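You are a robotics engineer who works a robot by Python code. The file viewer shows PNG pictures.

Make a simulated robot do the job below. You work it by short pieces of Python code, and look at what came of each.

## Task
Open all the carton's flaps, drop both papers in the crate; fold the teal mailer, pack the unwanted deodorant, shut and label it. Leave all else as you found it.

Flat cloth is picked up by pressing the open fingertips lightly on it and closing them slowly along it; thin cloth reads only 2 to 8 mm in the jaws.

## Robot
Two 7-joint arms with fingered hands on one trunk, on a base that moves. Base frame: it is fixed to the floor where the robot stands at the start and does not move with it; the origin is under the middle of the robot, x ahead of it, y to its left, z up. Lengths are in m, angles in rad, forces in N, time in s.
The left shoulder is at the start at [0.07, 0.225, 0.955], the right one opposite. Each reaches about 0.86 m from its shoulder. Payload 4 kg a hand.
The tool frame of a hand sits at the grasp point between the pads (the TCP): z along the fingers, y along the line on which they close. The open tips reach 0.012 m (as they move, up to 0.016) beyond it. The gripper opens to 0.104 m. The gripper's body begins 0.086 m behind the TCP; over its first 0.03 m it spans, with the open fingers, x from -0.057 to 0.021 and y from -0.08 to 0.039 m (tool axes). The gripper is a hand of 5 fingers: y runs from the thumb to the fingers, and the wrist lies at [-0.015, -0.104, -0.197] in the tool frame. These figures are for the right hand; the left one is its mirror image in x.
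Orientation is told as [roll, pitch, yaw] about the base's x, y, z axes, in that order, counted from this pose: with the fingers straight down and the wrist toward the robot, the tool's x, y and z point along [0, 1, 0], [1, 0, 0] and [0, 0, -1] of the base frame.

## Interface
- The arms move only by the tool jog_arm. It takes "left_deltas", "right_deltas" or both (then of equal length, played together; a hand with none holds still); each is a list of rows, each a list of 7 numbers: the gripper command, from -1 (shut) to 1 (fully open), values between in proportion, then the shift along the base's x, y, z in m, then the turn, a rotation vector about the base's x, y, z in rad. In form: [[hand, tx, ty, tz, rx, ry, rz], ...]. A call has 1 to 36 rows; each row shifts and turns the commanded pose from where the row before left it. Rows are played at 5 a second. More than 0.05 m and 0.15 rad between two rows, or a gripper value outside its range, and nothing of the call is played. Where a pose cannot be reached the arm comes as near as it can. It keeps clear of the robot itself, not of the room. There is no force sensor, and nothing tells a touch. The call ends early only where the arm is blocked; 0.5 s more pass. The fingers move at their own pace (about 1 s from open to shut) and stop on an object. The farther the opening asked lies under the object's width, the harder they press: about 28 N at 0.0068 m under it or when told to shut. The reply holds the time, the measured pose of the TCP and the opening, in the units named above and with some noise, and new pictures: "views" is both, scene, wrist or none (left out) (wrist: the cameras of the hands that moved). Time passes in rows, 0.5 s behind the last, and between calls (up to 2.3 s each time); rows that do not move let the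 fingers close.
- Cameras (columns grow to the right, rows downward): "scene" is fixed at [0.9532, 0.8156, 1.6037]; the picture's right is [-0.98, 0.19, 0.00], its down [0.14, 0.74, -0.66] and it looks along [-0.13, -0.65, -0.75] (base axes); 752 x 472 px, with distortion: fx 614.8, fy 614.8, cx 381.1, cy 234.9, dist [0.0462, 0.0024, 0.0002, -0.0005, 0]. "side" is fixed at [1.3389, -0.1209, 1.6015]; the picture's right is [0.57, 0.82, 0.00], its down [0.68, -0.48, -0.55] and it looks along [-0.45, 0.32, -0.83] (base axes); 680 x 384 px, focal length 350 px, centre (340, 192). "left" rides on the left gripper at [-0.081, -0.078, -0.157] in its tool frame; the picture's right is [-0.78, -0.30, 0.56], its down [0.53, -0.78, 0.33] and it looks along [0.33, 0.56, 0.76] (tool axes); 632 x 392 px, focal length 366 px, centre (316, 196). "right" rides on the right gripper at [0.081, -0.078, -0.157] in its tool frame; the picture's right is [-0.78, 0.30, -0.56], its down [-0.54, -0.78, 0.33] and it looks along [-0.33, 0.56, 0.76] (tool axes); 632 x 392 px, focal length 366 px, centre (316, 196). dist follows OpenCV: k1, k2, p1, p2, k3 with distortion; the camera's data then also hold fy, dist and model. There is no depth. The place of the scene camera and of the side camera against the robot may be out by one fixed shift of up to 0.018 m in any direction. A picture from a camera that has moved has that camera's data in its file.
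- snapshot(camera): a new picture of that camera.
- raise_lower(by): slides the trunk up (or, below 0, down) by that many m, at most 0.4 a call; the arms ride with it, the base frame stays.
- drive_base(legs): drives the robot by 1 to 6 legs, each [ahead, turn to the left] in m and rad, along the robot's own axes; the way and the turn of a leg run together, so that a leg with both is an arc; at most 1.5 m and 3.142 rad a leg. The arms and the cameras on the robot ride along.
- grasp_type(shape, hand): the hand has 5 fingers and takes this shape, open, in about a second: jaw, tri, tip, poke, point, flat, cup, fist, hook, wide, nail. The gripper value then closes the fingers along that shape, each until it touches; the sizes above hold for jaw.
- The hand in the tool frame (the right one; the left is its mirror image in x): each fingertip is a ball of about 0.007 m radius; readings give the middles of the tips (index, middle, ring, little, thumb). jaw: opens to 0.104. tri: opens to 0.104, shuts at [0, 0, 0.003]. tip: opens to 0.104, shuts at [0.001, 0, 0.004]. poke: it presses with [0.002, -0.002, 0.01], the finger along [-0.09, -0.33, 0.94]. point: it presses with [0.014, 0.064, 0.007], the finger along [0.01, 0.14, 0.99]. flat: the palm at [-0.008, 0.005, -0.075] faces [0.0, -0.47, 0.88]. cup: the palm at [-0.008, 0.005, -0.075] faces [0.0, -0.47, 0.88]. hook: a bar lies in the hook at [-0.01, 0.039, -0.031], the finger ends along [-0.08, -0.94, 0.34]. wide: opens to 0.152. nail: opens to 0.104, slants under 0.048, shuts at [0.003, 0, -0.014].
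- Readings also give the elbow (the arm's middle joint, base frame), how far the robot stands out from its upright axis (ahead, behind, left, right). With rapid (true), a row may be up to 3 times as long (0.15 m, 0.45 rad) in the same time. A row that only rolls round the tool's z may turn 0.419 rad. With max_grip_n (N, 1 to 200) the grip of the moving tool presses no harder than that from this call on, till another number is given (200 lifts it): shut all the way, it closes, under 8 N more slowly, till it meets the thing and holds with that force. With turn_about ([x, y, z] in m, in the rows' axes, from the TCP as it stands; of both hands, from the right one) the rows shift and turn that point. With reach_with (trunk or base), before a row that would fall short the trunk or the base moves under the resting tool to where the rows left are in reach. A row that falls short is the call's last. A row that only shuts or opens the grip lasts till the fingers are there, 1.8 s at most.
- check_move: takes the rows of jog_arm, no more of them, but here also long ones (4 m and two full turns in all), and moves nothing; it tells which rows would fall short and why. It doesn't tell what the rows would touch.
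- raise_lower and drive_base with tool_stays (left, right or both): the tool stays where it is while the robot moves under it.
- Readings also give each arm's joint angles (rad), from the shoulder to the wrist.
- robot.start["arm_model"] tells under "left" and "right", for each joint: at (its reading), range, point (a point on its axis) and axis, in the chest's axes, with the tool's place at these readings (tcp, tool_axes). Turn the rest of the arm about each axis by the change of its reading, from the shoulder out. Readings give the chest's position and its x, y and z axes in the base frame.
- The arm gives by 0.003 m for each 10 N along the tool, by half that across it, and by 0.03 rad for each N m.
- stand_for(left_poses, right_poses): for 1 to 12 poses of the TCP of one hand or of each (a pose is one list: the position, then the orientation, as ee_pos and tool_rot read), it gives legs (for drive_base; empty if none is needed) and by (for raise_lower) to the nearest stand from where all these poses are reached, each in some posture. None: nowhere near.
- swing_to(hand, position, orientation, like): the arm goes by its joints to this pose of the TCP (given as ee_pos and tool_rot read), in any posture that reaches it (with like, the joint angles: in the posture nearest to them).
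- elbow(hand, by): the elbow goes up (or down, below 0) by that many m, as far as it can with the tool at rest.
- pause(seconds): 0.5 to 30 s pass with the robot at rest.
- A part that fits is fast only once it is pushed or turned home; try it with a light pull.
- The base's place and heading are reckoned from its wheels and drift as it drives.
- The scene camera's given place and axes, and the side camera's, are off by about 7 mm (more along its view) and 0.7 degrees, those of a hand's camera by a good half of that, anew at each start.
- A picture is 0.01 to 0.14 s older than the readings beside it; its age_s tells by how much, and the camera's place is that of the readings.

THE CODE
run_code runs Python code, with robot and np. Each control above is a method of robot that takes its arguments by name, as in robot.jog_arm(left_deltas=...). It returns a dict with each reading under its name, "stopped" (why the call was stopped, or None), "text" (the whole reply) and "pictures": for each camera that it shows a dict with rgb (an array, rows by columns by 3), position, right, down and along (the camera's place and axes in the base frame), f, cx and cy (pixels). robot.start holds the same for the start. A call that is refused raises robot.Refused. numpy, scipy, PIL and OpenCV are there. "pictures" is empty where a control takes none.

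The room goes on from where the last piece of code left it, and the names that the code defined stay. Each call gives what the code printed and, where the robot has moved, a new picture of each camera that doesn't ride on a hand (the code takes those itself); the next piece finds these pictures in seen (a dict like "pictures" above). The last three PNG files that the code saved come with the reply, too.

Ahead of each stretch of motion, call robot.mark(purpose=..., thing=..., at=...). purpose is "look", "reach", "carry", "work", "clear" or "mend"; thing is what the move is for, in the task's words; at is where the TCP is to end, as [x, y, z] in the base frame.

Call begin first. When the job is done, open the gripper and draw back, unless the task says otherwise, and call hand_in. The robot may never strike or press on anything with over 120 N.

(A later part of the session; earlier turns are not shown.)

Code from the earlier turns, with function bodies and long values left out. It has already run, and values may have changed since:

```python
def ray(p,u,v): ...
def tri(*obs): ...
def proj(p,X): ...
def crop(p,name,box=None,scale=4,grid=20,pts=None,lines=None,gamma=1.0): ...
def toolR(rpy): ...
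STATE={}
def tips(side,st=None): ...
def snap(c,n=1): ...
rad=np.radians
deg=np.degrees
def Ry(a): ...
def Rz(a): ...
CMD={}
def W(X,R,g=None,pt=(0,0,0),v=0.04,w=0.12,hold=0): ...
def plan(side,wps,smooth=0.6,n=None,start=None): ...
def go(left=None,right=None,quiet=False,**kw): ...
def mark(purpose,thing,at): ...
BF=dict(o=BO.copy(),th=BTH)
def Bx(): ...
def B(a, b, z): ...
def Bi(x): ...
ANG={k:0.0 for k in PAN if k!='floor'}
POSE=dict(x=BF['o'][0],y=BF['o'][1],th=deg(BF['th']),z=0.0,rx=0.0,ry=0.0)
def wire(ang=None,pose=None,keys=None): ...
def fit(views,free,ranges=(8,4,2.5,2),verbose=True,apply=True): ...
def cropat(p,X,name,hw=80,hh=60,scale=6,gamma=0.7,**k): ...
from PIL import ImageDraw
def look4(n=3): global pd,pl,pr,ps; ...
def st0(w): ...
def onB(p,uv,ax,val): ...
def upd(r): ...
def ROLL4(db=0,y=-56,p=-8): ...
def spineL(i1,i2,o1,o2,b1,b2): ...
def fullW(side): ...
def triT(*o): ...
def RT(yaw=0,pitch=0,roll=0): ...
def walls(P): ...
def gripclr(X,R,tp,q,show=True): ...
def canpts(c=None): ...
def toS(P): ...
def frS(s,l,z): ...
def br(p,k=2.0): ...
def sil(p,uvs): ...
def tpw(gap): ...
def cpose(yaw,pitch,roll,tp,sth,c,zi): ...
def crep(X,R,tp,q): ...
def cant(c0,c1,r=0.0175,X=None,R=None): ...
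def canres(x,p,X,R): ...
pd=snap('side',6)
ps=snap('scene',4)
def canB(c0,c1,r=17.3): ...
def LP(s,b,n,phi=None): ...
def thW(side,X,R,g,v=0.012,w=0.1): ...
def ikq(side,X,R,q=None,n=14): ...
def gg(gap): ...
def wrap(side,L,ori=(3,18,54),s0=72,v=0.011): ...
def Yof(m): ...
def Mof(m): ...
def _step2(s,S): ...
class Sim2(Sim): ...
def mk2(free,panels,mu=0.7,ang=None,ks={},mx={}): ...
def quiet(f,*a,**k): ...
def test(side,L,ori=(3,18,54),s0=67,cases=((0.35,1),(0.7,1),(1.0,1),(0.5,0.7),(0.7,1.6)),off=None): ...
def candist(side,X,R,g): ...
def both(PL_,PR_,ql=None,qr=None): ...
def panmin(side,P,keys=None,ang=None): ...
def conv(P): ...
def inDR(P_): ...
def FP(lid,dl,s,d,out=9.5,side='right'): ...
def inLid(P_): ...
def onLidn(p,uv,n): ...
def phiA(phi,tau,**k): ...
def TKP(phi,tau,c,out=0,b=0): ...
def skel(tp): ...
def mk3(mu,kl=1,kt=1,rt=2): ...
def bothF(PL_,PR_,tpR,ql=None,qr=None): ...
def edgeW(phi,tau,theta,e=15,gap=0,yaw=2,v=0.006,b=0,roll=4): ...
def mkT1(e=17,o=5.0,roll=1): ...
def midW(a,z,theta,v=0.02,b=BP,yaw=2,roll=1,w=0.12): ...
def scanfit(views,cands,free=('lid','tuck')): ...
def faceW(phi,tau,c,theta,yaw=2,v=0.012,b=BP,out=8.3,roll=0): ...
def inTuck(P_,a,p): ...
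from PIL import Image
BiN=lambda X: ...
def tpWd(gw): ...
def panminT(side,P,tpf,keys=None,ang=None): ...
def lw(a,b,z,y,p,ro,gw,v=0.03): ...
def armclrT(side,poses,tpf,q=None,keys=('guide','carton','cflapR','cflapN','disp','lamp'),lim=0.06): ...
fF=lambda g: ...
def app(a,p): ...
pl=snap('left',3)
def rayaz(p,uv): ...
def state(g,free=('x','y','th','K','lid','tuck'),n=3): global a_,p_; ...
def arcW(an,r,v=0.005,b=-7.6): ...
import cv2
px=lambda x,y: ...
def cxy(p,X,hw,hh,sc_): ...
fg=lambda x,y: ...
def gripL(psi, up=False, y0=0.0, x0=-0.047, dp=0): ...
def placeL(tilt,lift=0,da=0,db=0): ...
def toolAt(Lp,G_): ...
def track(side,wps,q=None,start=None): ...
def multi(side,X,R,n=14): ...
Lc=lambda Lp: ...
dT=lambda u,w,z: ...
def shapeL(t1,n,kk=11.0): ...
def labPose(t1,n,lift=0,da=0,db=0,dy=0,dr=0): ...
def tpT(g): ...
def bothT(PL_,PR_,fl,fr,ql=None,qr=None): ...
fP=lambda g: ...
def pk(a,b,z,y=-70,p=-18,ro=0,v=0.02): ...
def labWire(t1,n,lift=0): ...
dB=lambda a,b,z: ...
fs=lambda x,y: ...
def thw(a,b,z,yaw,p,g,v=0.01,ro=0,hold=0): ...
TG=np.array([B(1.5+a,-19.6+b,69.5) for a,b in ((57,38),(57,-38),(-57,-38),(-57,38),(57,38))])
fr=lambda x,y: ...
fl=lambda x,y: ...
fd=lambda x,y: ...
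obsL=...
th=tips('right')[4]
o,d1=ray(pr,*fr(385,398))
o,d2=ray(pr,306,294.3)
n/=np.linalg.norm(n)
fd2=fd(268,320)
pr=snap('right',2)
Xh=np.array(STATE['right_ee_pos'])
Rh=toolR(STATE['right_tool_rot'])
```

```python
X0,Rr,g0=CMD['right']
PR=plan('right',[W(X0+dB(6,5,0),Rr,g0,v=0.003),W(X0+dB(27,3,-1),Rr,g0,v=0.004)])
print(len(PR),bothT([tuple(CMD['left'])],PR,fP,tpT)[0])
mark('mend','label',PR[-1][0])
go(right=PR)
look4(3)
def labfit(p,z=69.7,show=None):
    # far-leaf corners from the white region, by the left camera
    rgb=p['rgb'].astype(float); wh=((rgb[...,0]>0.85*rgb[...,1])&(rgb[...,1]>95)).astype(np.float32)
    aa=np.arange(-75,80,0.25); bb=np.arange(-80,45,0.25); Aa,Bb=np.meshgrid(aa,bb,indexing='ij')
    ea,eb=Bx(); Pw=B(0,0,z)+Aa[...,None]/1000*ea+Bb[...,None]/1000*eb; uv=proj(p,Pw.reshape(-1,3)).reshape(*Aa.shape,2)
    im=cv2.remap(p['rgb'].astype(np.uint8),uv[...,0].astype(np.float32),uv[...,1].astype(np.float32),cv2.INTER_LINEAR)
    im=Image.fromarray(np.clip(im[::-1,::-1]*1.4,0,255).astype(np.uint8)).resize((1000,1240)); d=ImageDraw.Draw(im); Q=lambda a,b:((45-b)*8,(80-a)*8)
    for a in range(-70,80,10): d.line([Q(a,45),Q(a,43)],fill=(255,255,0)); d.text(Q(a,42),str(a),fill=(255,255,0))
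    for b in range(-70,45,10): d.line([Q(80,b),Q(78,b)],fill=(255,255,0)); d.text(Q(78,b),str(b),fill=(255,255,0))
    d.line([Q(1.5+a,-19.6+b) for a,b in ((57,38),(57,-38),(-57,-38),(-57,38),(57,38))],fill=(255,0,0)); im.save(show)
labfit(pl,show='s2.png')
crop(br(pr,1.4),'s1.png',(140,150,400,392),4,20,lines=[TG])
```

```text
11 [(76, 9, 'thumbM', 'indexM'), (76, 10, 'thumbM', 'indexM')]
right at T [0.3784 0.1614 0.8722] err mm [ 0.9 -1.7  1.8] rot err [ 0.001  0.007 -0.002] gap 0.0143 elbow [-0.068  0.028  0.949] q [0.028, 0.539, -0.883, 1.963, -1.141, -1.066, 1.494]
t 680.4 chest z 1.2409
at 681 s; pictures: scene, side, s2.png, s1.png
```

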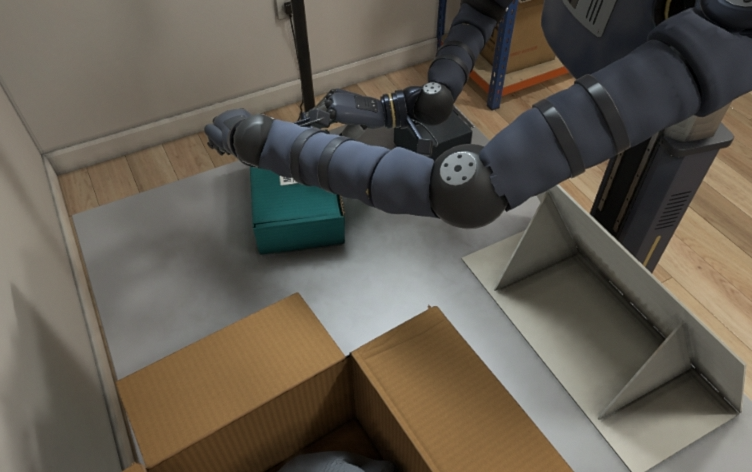

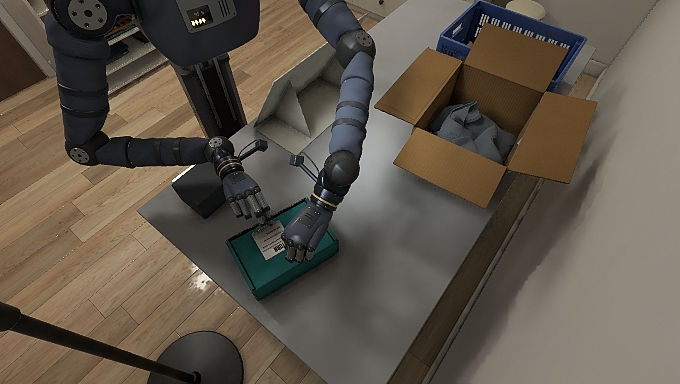

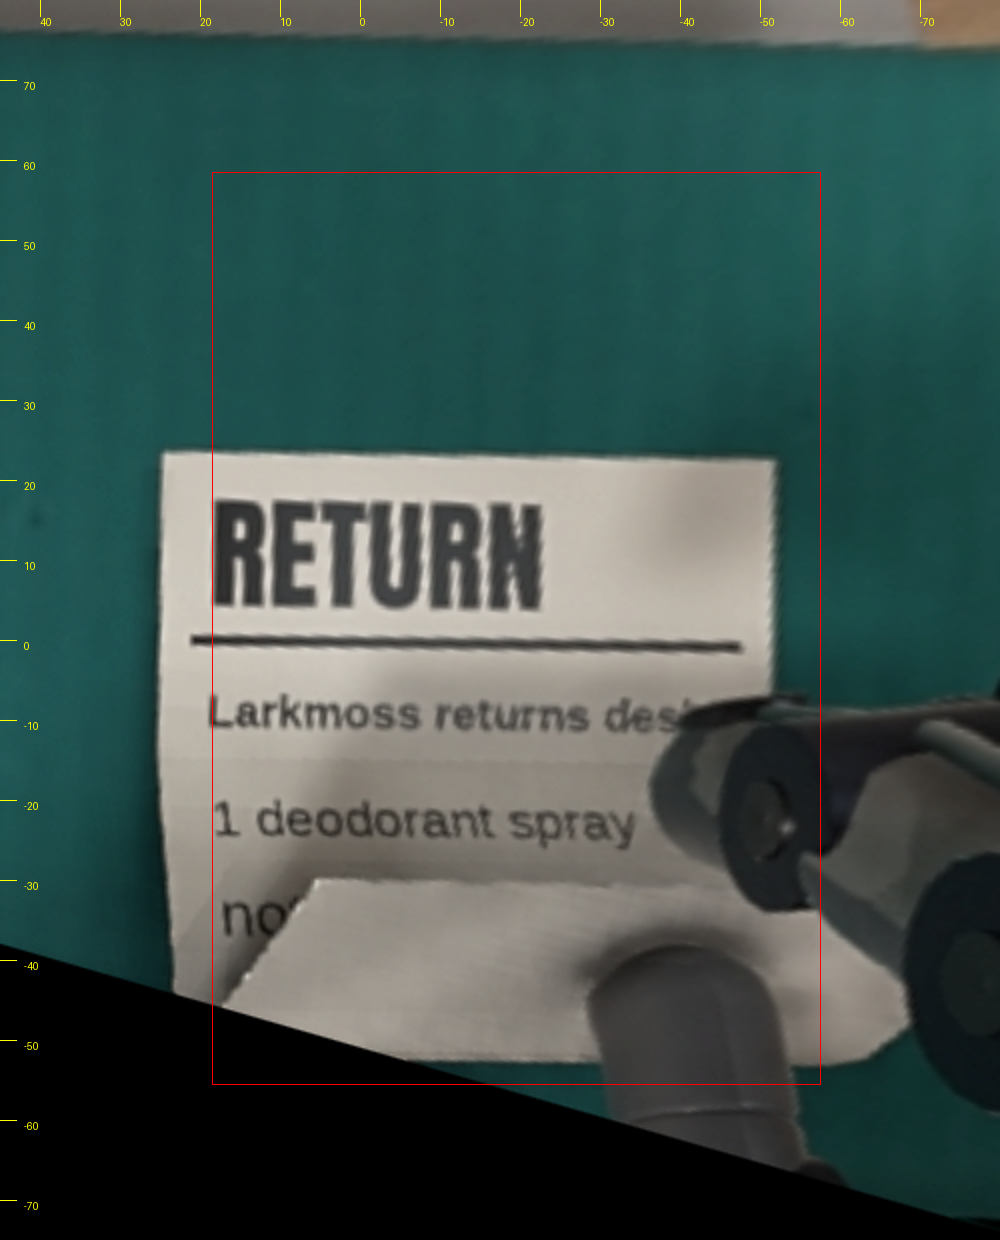

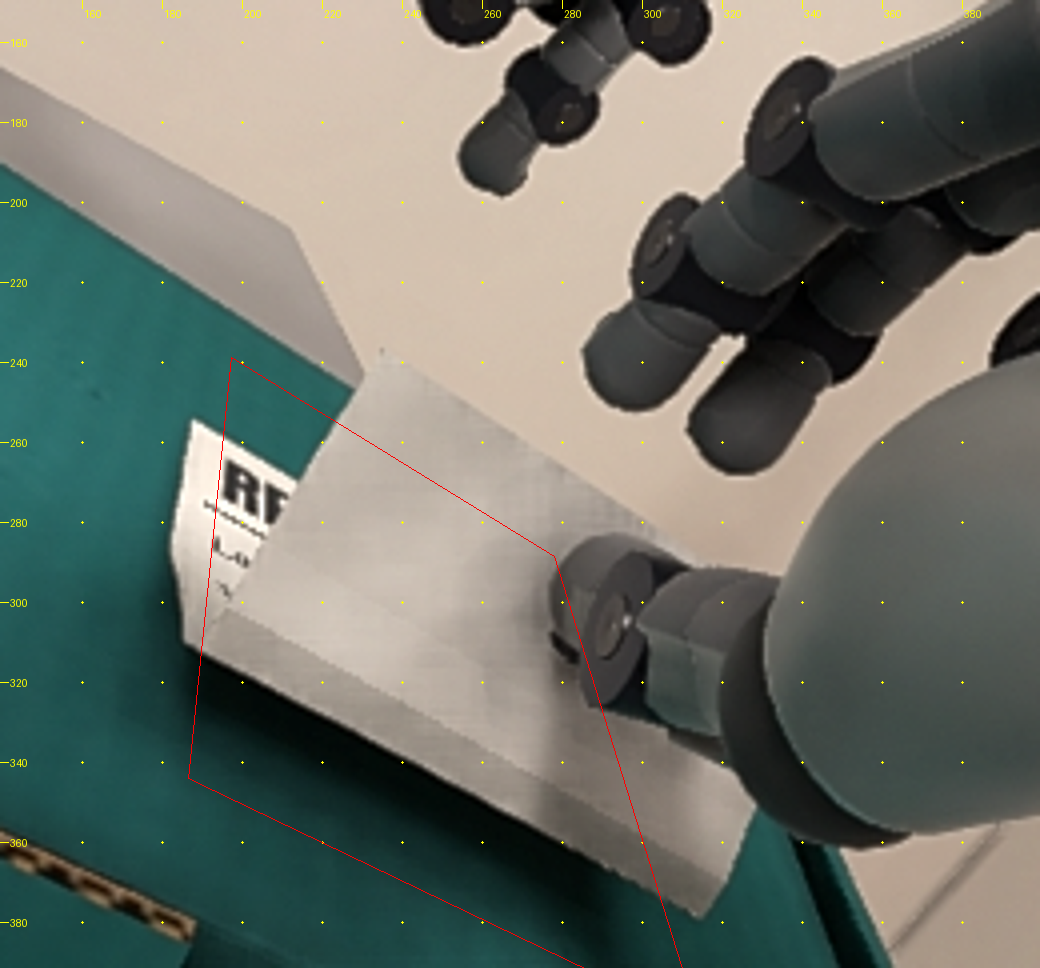

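```python
PR=plan('right',[W(X0+dB(1.5,0.5,-0.5),Rr,g0,v=0.006)])
PL=plan('left',[pk(44,-4,90,v=0.015),pk(42,-5,73,v=0.005)])
print(len(PR),len(PL),bothT(PL,PR,fP,tpT)[0])
mark('mend','label',PR[-1][0])
go(left=PL,right=PR)
pr=snap('right',2); crop(br(pr,1.4),'s3.png',(140,150,400,392),4,20,lines=[TG])
# shut about the thumb, so that it stays under the label's edge
Xs=CMD['right'][0]+Rr@np.array([0,-0.010,0])
PR=plan('right',[W(Xs,Rr,-0.95,hold=3),W(Xs,Rr,-1,hold=3)])
print([round(p[2],2) for p in PR],Bi(Xs).round(1))
```

```text
7 9 [(62, 8, 'cam', 'palm'), (63, 6, 'cam', 'palm')]
left at T [0.4628 0.146  0.8297] err mm [1.9 0.  3.5] rot err [-0.003 -0.    -0.001] gap 0.0002 elbow [0.325 0.568 1.066] q [1.005, 0.093, -1.415, 0.967, 1.758, -0.518, -0.878]
right at T [0.3533 0.1658 0.8726] err mm [ 1.1 -2.2  1.7] rot err [ 0.001  0.007 -0.002] gap 0.0152 elbow [-0.088  0.023  0.952] q [-0.037, 0.564, -0.894, 2.018, -1.189, -1.093, 1.506]
t 682.8 chest z 1.241
[-0.72, -0.77, -0.84, -0.91, -0.96, -0.97, -0.99, -1.0, -1.0] [-72.3 -14.6 113.3]
at 683 s; pictures: scene, side, s3.png
```

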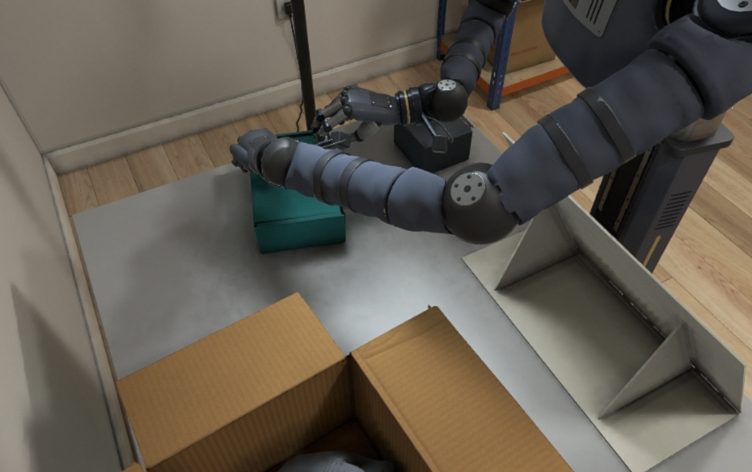

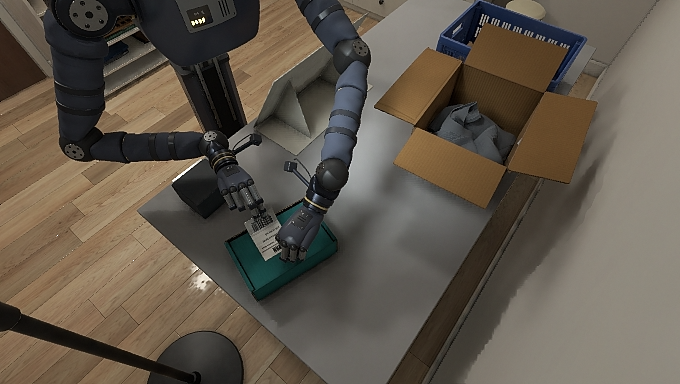

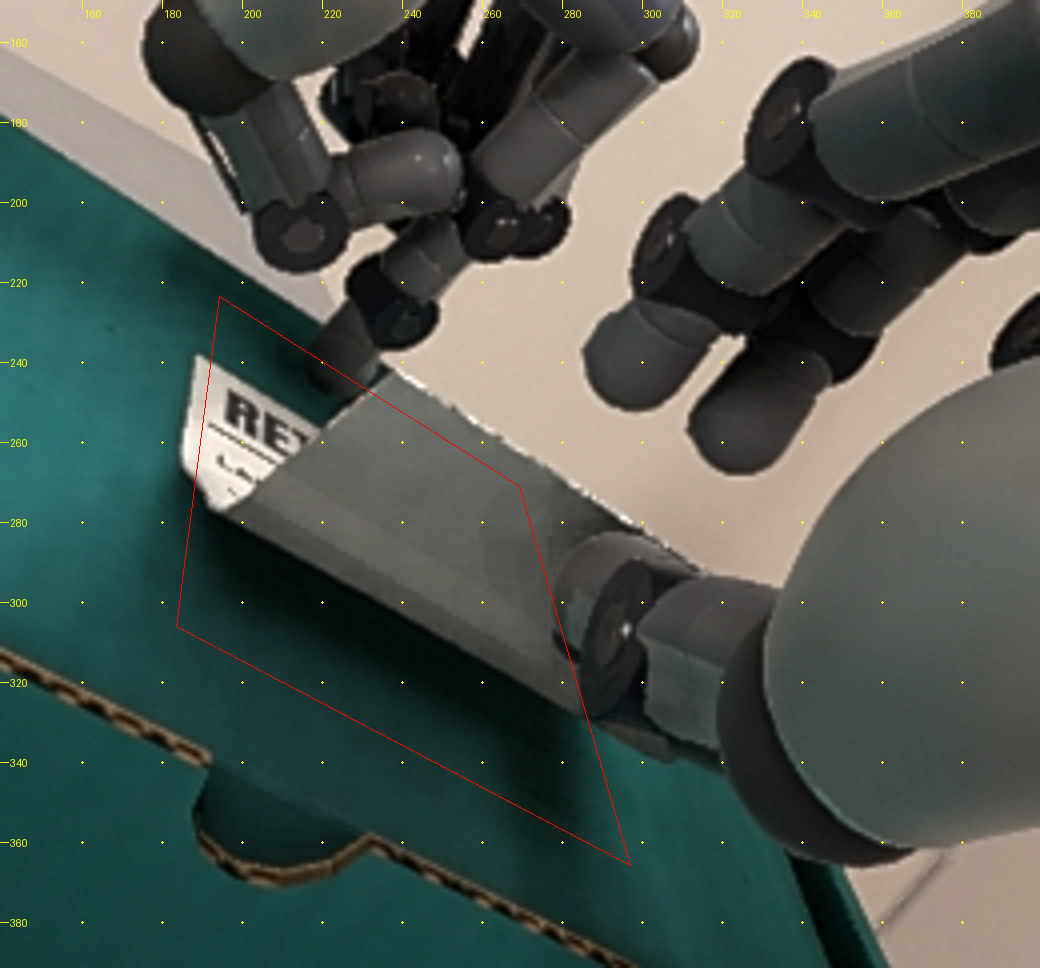

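```python
Xs=CMD['right'][0]+Rr@np.array([0,-0.008,0.0])
PR=plan('right',[W(Xs,Rr,-1,hold=3),W(Xs,Rr,-1,hold=4)])
go(right=PR,max_grip_n=12)
upd(robot.pause(seconds=0.5))
Xh=np.array(STATE['right_ee_pos']); Rh=toolR(STATE['right_tool_rot']); print(((tips('right')-Xh)@Rh).round(4),Bi(Xh).round(1))
look4(3)
crop(br(pr,1.4),'s1.png',(140,150,400,392),4,20,lines=[TG])
crop(br(pl,1.4),'s2.png',(300,60,632,392),3.3,20,lines=[TG])
```

```text
right at T [0.349  0.1677 0.8665] err mm [ 1.7 -1.6  1.7] rot err [ 0.001  0.007 -0.002] gap 0.0052 elbow [-0.089  0.025  0.954] q [-0.049, 0.562, -0.899, 2.009, -1.211, -1.093, 1.524]
t 685.3 chest z 1.2392
[[ 0.0092  0.0068  0.0027]
 [-0.0094  0.0066  0.0027]
 [-0.0246 -0.0036 -0.0646]
 [-0.0376 -0.0052 -0.0713]
 [-0.0011 -0.0019  0.0013]] [-69.3 -16.2 116.5]
at 686 s; pictures: scene, side, s1.png, s2.png
```

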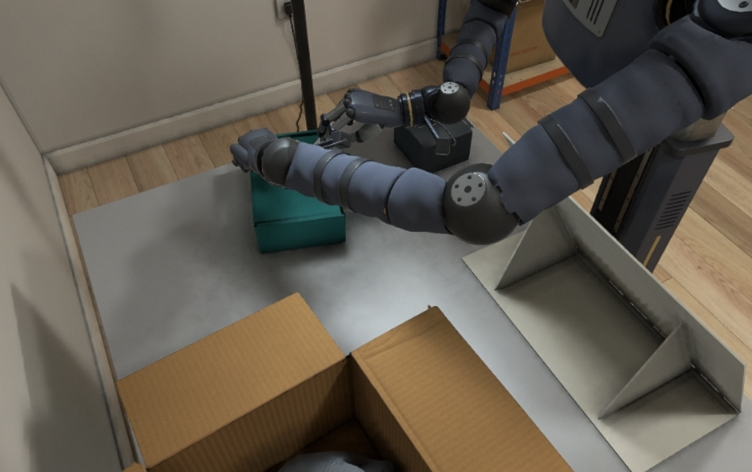

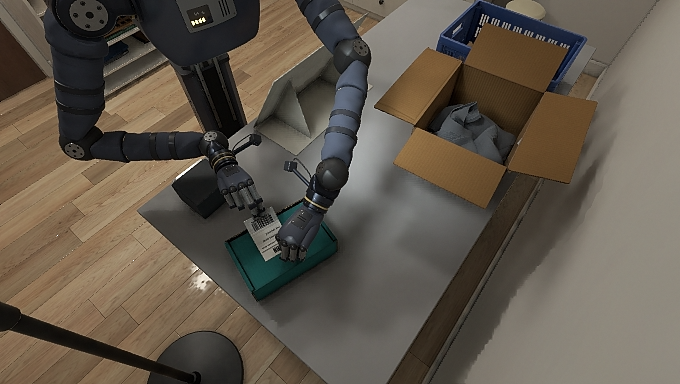

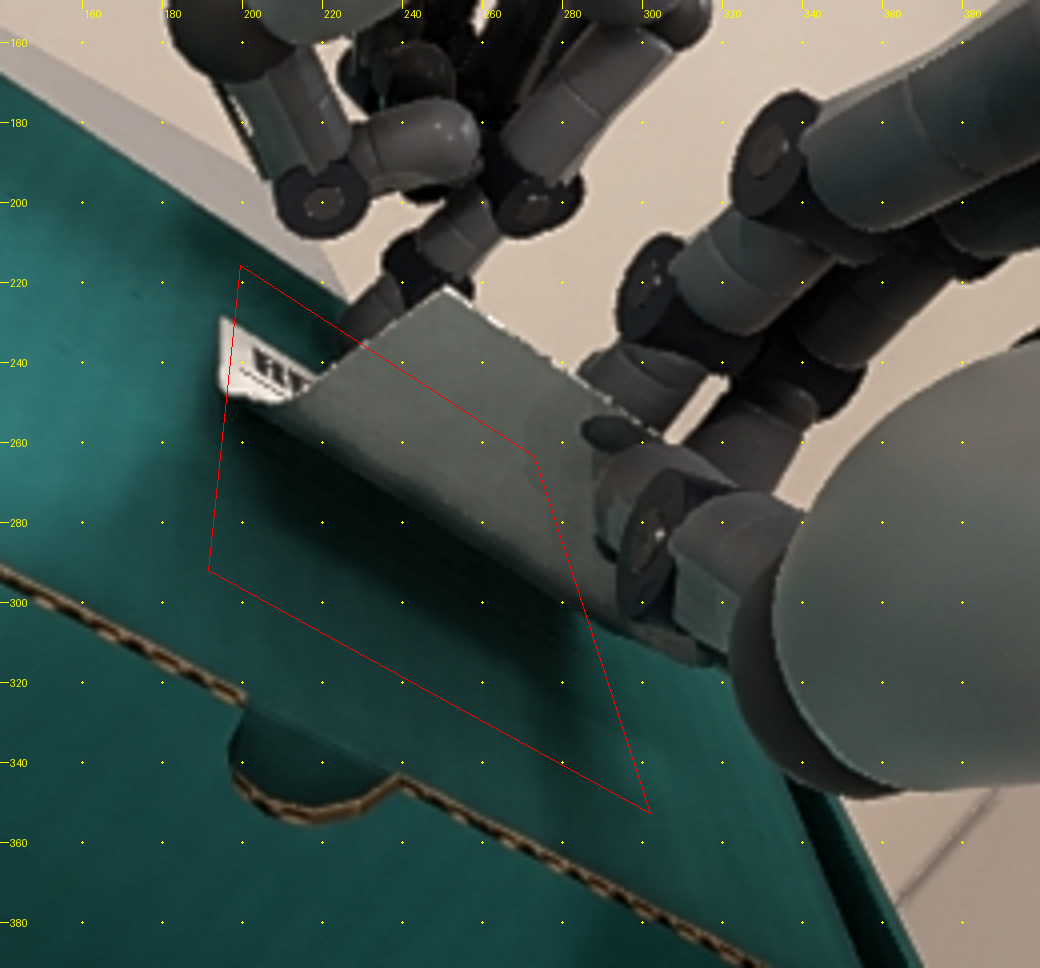

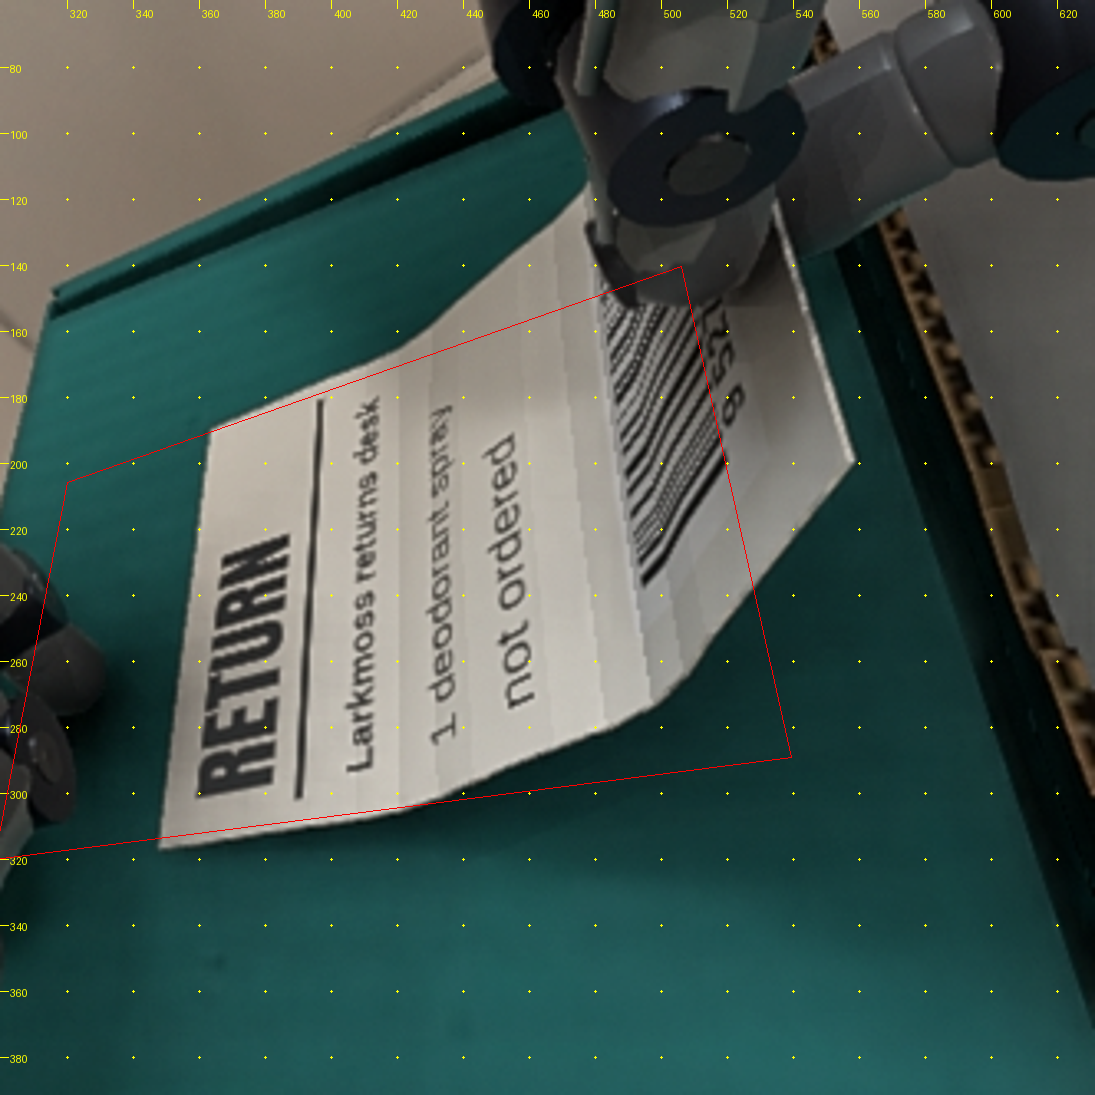

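```python
fr=lambda x,y:(140+x/4-0.5,150+y/4-0.5); fl=lambda x,y:(300+x/3.3-0.5,60+y/3.3-0.5)
obsL={'FL':[(pr,*fr(221,316)),(pl,*fl(158,850))],'J2L':[(pr,*fr(220,394)),(pl,*fl(412,810))],'J1L':[(pr,*fr(282,405)),(pl,*fl(657,708))],'NL':[(pr,*fr(446,285)),(pl,*fl(857,461))]}
for k,o in obsL.items():
    r=tri(*o); print(k,Bi(r[0]).round(1),np.round(r[1],4),'tool',(1000*(r[0]-Xh)@Rh).round(1))
print('FR',onB(pl,fl(210,428),2,69.7))
Xh_,Rh_,_=labPose(-38,0,lift=12,da=1.5); print(Bi(Xh_).round(1),Bi(CMD['right'][0]).round(1))
```

```text
FL [25.4 21.1 70.4] [0.0005 0.0005] tool [44.4 28.6 98.5]
J2L [-15.   21.8  74.2] [0.0006 0.0006] tool [42.9  4.7 65.6]
J1L [-48.5  22.3  90.6] [0.0006 0.0006] tool [40.9 -5.1 29.7]
NL [-72.3  22.6 121.9] [0.0008 0.0008] tool [38.3  2.6 -8.7]
FR [ 25.  -58.4  69.7]
[-14.3 -19.6 162.2] [-71.  -14.6 114.8]
at 686 s; pictures: none, as the robot has not moved
```

```python
Rm=labPose(-42,0,dy=1)[1]
PR=plan('right',[W(B(-58,-15.5,137),labPose(-47,0,dy=1.5)[1],-1,v=0.007),W(B(-47,-16,160),Rm,-1,v=0.008),W(B(-38,-17,168),Rh_,-1,v=0.006),W(Xh_,Rh_,-1,v=0.008)])
w0=pk(42,-5,73); w0['hold']=6
PL=plan('left',[w0,pk(50,-3,92,v=0.012),pk(74,12,128,v=0.02)])
print(len(PR),len(PL),bothT(PL,PR,fP,tpT)[0]); print([(Bi(PR[i][0]).round(0)[[0,2]].tolist(),Bi(PL[min(i,len(PL)-1)][0]).round(0)[[0,2]].tolist()) for i in range(len(PR))])
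mark('mend','label',PR[-1][0])
go(left=PL,right=PR)
upd(robot.pause(seconds=0.5)); look4(4)
a_,p_=fit([ps,pd,pr,pl],['x','y','th'],apply=False)
LW=labWire(-38,0,12)
crop(br(pr,1.4),'s1.png',(40,150,400,392),3.5,20,lines=[LW,TG]+wire(keys=['lid']))
crop(br(pl,1.4),'s2.png',(250,100,632,392),3.3,20,lines=[LW,TG]+wire(keys=['lid']))
cropat(pd,B(20,-20,90),'s3.png',55,50,10,gamma=0.8,lines=[LW]+wire(keys=['R2','lid']))
```

```text
15 13 [(56, 7, 'palm', 'index'), (57, 6, 'palm', 'middleM')]
[([-71.0, 116.0], [44.0, 76.0]), ([-68.0, 119.0], [44.0, 76.0]), ([-65.0, 125.0], [44.0, 76.0]), ([-62.0, 131.0], [44.0, 76.0]), ([-58.0, 137.0], [44.0, 76.0]), ([-55.0, 143.0], [44.0, 76.0]), ([-52.0, 150.0], [44.0, 77.0]), ([-48.0, 157.0], [46.0, 82.0]), ([-45.0, 162.0], [51.0, 92.0]), ([-40.0, 166.0], [59.0, 105.0]), ([-34.0, 167.0], [68.0, 120.0]), ([-27.0, 165.0], [75.0, 129.0]), ([-20.0, 164.0], [76.0, 131.0]), ([-15.0, 162.0], [76.0, 131.0]), ([-14.0, 162.0], [76.0, 131.0])]
left at T [0.4973 0.1533 0.8794] err mm [ 0.7  0.1 -1.8] rot err [-0.001  0.001 -0.002] gap 0.0002 elbow [0.341 0.57  1.097] q [1.105, 0.108, -1.389, 0.949, 1.812, -0.611, -0.873]
right at T [0.4005 0.1492 0.9126] err mm [-0.3  0.9  0.4] rot err [-0.     0.007  0.002] gap 0.004 elbow [-0.054  0.029  0.951] q [0.068, 0.524, -0.878, 1.894, -1.389, -1.084, 1.667]
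t 689.1 chest z 1.2416
n {'floor': 89, 'F': 50, 'K': 131, 'FL': 9, 'KL': 20, 'L1': 60, 'R1': 77, 'R2': 32, 'lid': 67, 'FR': 17, 'KR': 4, 'L2': 3} med res 0.45
{'x': 0.9466, 'y': -0.0233, 'th': -0.3} centre T [0.42   0.1625 0.    ]
at 690 s; pictures: scene, side, s1.png, s2.png, s3.png
```

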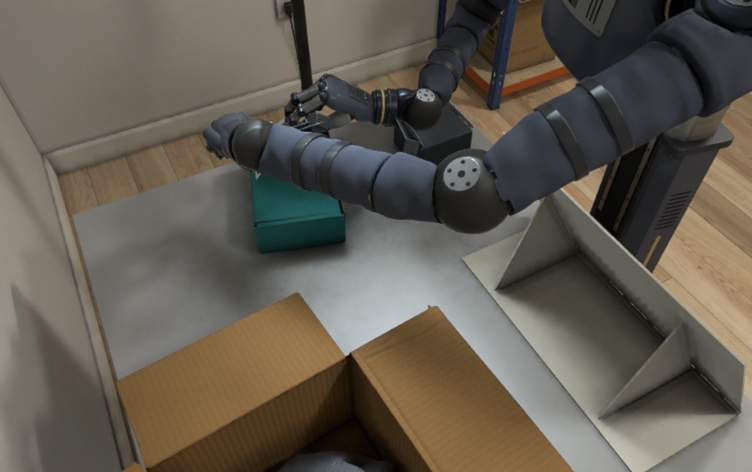

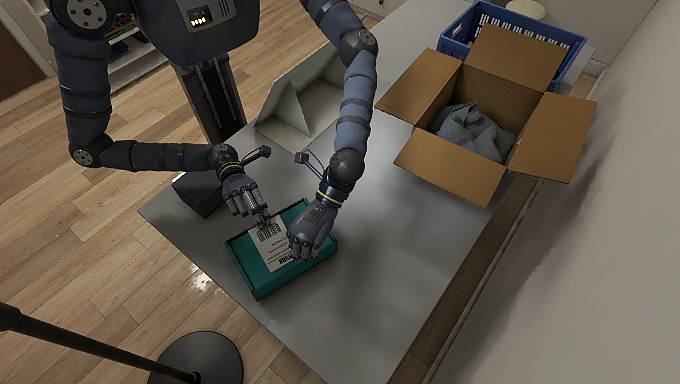

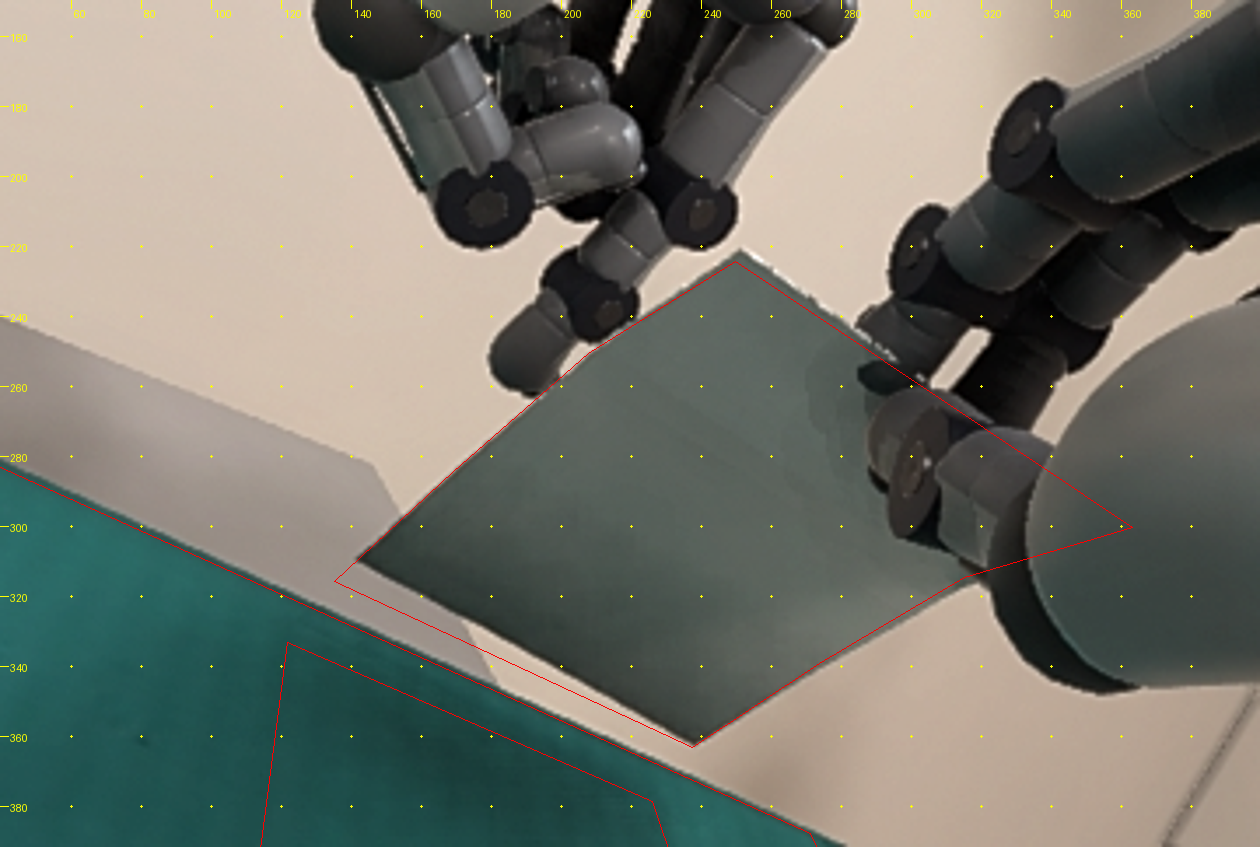

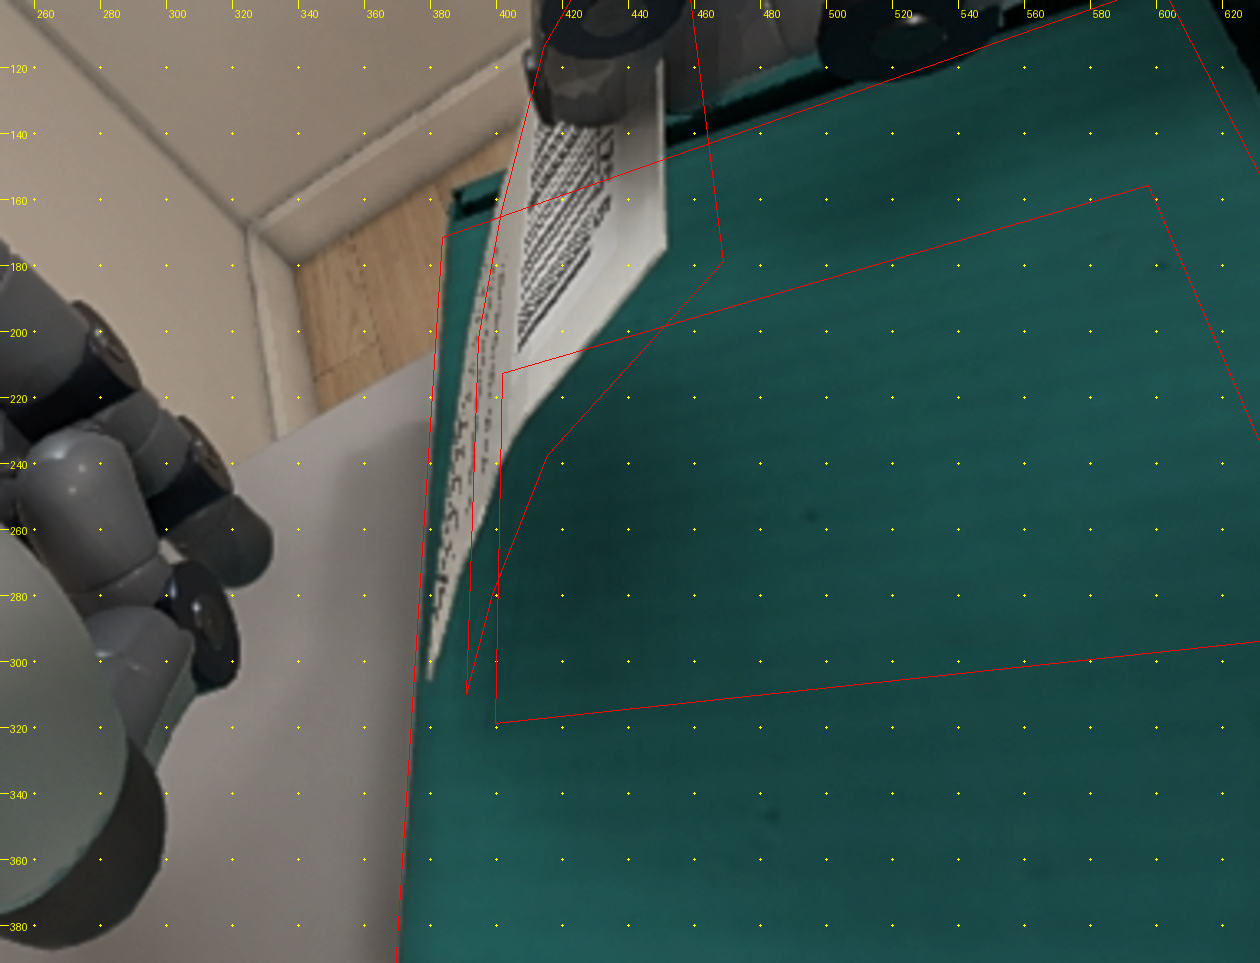

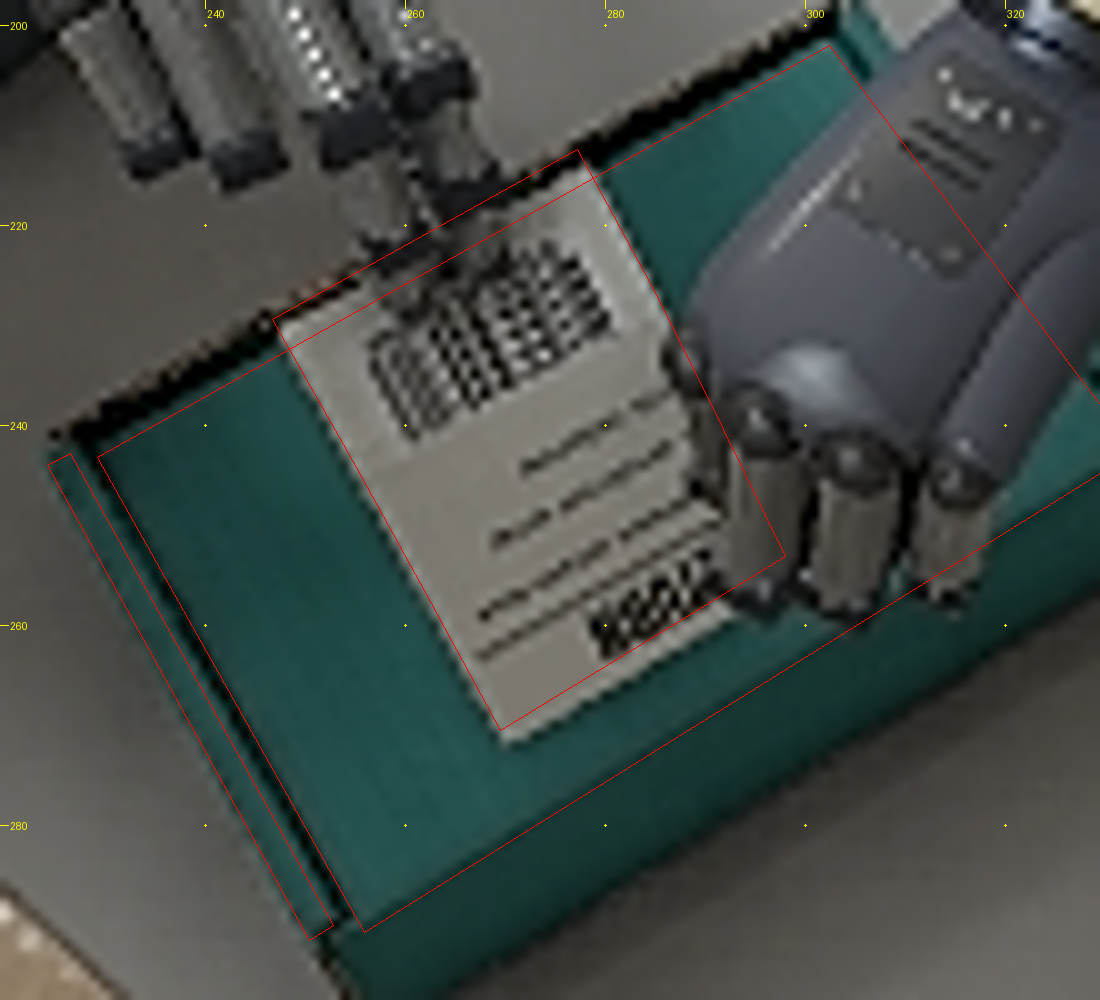

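```python
for vs,nm in (([ps,pd],'fixed'),([pr],'right'),([pl,pr],'hands'),([ps,pd,pr,pl],'all')):
    print(nm); a3,p3=fit(vs,['x','y','th']+(['K'] if nm=='all' else []),apply=False)
fr=lambda x,y:(40+x/3.5-0.5,150+y/3.5-0.5); fl=lambda x,y:(250+x/3.3-0.5,100+y/3.3-0.5); fd=lambda x,y:(240+(x-205)/10,200+(y-25)/10)
Xh=np.array(STATE['right_ee_pos']); Rh=toolR(STATE['right_tool_rot'])
obsL={'FL':[(pr,*fr(355,558)),(pl,*fl(429,684))],'FR':[(pr,*fr(694,745)),(pd,*fd(508,750))],'J1L':[(pr,*fr(603,342)),(pl,*fl(515,437))],'NL':[(pr,*fr(741,249)),(pl,*fl(668,247)),(pd,*fd(584,163))]}
for k,o in obsL.items():
    r=tri(*o); print(k,Bi(r[0]).round(1),np.round(r[1],4),'tool',(1000*(r[0]-Xh)@Rh).round(1))
print(BiN(labWire(-38,0,12)[[0,2,3,7]]))
```

```text
fixed
n {'floor': 90, 'F': 45, 'K': 82, 'FL': 9, 'KL': 20, 'L1': 60, 'R1': 72, 'R2': 26, 'lid': 21, 'FR': 13, 'L2': 3} med res 0.4
{'x': 0.9466, 'y': -0.0232, 'th': -0.3} centre T [0.42   0.1626 0.    ]
right
n {'K': 33, 'lid': 32} med res 0.05
{'x': 0.9478, 'y': -0.022, 'th': -1.0} centre T [0.4215 0.1633 0.    ]
hands
n {'K': 55, 'R1': 7, 'R2': 6, 'lid': 53} med res 0.51
{'x': 0.9454, 'y': -0.0228, 'th': -0.9} centre T [0.4189 0.1633 0.    ]
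all
n {'floor': 90, 'F': 47, 'K': 144, 'FL': 7, 'KL': 18, 'L1': 62, 'R1': 79, 'R2': 33, 'lid': 73, 'FR': 12, 'KR': 13, 'L2': 5} med res 0.42
{'x': 0.9468, 'y': -0.0231, 'th': -0.6, 'K': 89.4} centre T [0.4202 0.1626 0.    ]
FL [62.7 16.8 85. ] [0.0002 0.0002] tool [ 45.6 -31.5 101. ]
FR [ 61.2 -59.   81.3] [0.0007 0.0007] tool [-29.8 -35.2 108.7]
J1L [ 14.4  16.6 145.2] [0.0003 0.0003] tool [38.6 -1.7 30.2]
NL [-14.   17.1 168.3] [0.0003 0.0008 0.0007] tool [35.7  5.1 -5.6]
[[ 57.   18.4  82.3]
 [ 11.3  18.4 143. ]
 [-18.6  18.4 166.4]
 [ 57.  -57.6  82.3]]
at 690 s; pictures: none, as the robot has not moved
```

```python
POSE.update(x=0.9466,y=-0.0232,th=-0.5); ANG.update(K=89.3,lid=92.1); app({},{})
J1t=np.array([0.0009,-0.00355,0.0340]); yl=np.array([75.4,3.3,-7.7]); yl/=np.linalg.norm(yl)
xl=np.array([0.095,-np.sin(rad(10.7)),np.cos(rad(10.7))]); xl-=yl*(xl@yl); xl/=np.linalg.norm(xl); R1t=np.c_[xl,yl,np.cross(xl,yl)]
X,R,_=labPose(-38,0,lift=12,da=1.5); print('pred far (tool)',(1000*(B(58.5,-19.6,82.3)-X)@R).round(1),'measured (7.9,-33.4,104.9)')
print(Bi(X+R@np.array([7.9,-33.4,104.9])/1000).round(1))
def labPose2(t1,t2,t3=0,da=1.5):
    Rb=Rz(deg(BF['th'])); far=B(57+da,-19.6,70.3)
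    J=far-Rb@(0.038*np.array([np.cos(rad(t2))+np.cos(rad(t3)),0,np.sin(rad(t2))+np.sin(rad(t3))]))
    R=Rb@Ry(-t1)@R1t.T; return J-R@J1t,R
seq=[(-38,0,1.0,-1.2,0.004),(-38.5,0.1,-1,-1.0,0.003),(-40.5,0.5,-1,-0.5,0.004),(-43,1.0,-0.5,0.2,0.005),(-46.5,1.6,0,0.8,0.006),(-49,2.0,0,1.2,0.006),(-50.5,2.36,0,1.3,0.005)]
wps=[W(*labPose(t1,n,lift=l,da=da)[:2],-1,v=v) for t1,n,l,da,v in seq]+[W(*labPose2(-52,-12),-1,v=0.004)]
PR=plan('right',wps)
PL=plan('left',[pk(42,-17,104)],n=len(PR))
print(len(PR),Bi(PR[-1][0]).round(1),bothT(PL,PR,fP,tpT)[0],armclrT('right',PR,tpT))
for a in (36,30,26):
  for g in (-1,-0.6): print(a,g,bothT([tuple(st0(pk(a,-19.6,76)))]*4,[(PR[-1][0]+PR[-1][1]@np.array([0,(g+1)*0.03,0]),PR[-1][1],g)]*4,fP,tpT)[0][0])
```

```text
pred far (tool) [  9.3 -36.4 102. ] measured (7.9,-33.4,104.9)
[ 62.4 -21.1  83.8]
17 [-39.9 -16.9 103.2] [(48, 13, 'thumbM', 'indexM'), (48, 14, 'thumbM', 'indexM')] ('disp/wrist@4:31', np.float64(0.0002), array([ 0.01,  0.53, -0.89,  1.9 , -1.2 , -1.05,  1.52]))
36 -1 (40, 0, 'palm', 'middleP')
36 -0.6 (24, 0, 'palm', 'middleM')
30 -1 (34, 0, 'palm', 'middleP')
30 -0.6 (18, 0, 'palm', 'middleM')
26 -1 (30, 0, 'palm', 'middleP')
26 -0.6 (15, 0, 'palm', 'middleM')
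at 690 s; pictures: none, as the robot has not moved
```

```python
seq=[(-38,0,1.0,-2.4,1.5,0.004),(-38.5,0.1,-1.5,-2.3,1.5,0.003),(-40.5,0.5,-1.2,-1.6,1.4,0.004),(-43,1.0,-0.8,-0.7,1.3,0.005),(-46.5,1.6,0,0.3,1.1,0.006),(-49,2.0,0,0.9,1.0,0.006),(-50.5,2.36,0,1.2,0.9,0.005)]
wps=[W(*labPose(t1,n,lift=l,da=da,db=db)[:2],-1,v=v) for t1,n,l,da,db,v in seq]
X2,R2=labPose2(-52,-14,da=1.2); wps.append(W(X2+dB(0,0.8,0),R2,-1,v=0.004))
PR=plan('right',wps); PL=plan('left',[pk(42,-17,104)],n=len(PR))
mark('carry','label',PR[-1][0])
go(left=PL,right=PR)
look4(3)
TG=np.array([B(1.5+a,-19.6+b,69.7) for a,b in ((57,38),(57,-38),(-57,-38),(-57,38),(57,38))])
labfit(pl,show='s2.png')
crop(br(pr,1.4),'s1.png',(140,150,400,392),4,20,lines=[TG])
cropat(pd,B(10,-20,80),'s3.png',50,45,10,gamma=0.8,lines=[TG])
```

```text
left at T [0.4579 0.1356 0.8541] err mm [ 0.2  1.  -3.1] rot err [-0.001  0.001  0.   ] gap 0.0002 elbow [0.334 0.569 1.083] q [1.066, 0.094, -1.459, 1.026, 1.709, -0.513, -0.742]
right at T [0.3787 0.1587 0.8562] err mm [1.6 0.2 1.7] rot err [ 0.003  0.007 -0.002] gap 0.0028 elbow [-0.066  0.027  0.948] q [0.023, 0.532, -0.888, 1.913, -1.173, -1.061, 1.506]
t 693.2 chest z 1.2412
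at 693 s; pictures: scene, side, s2.png, s1.png, s3.png
```

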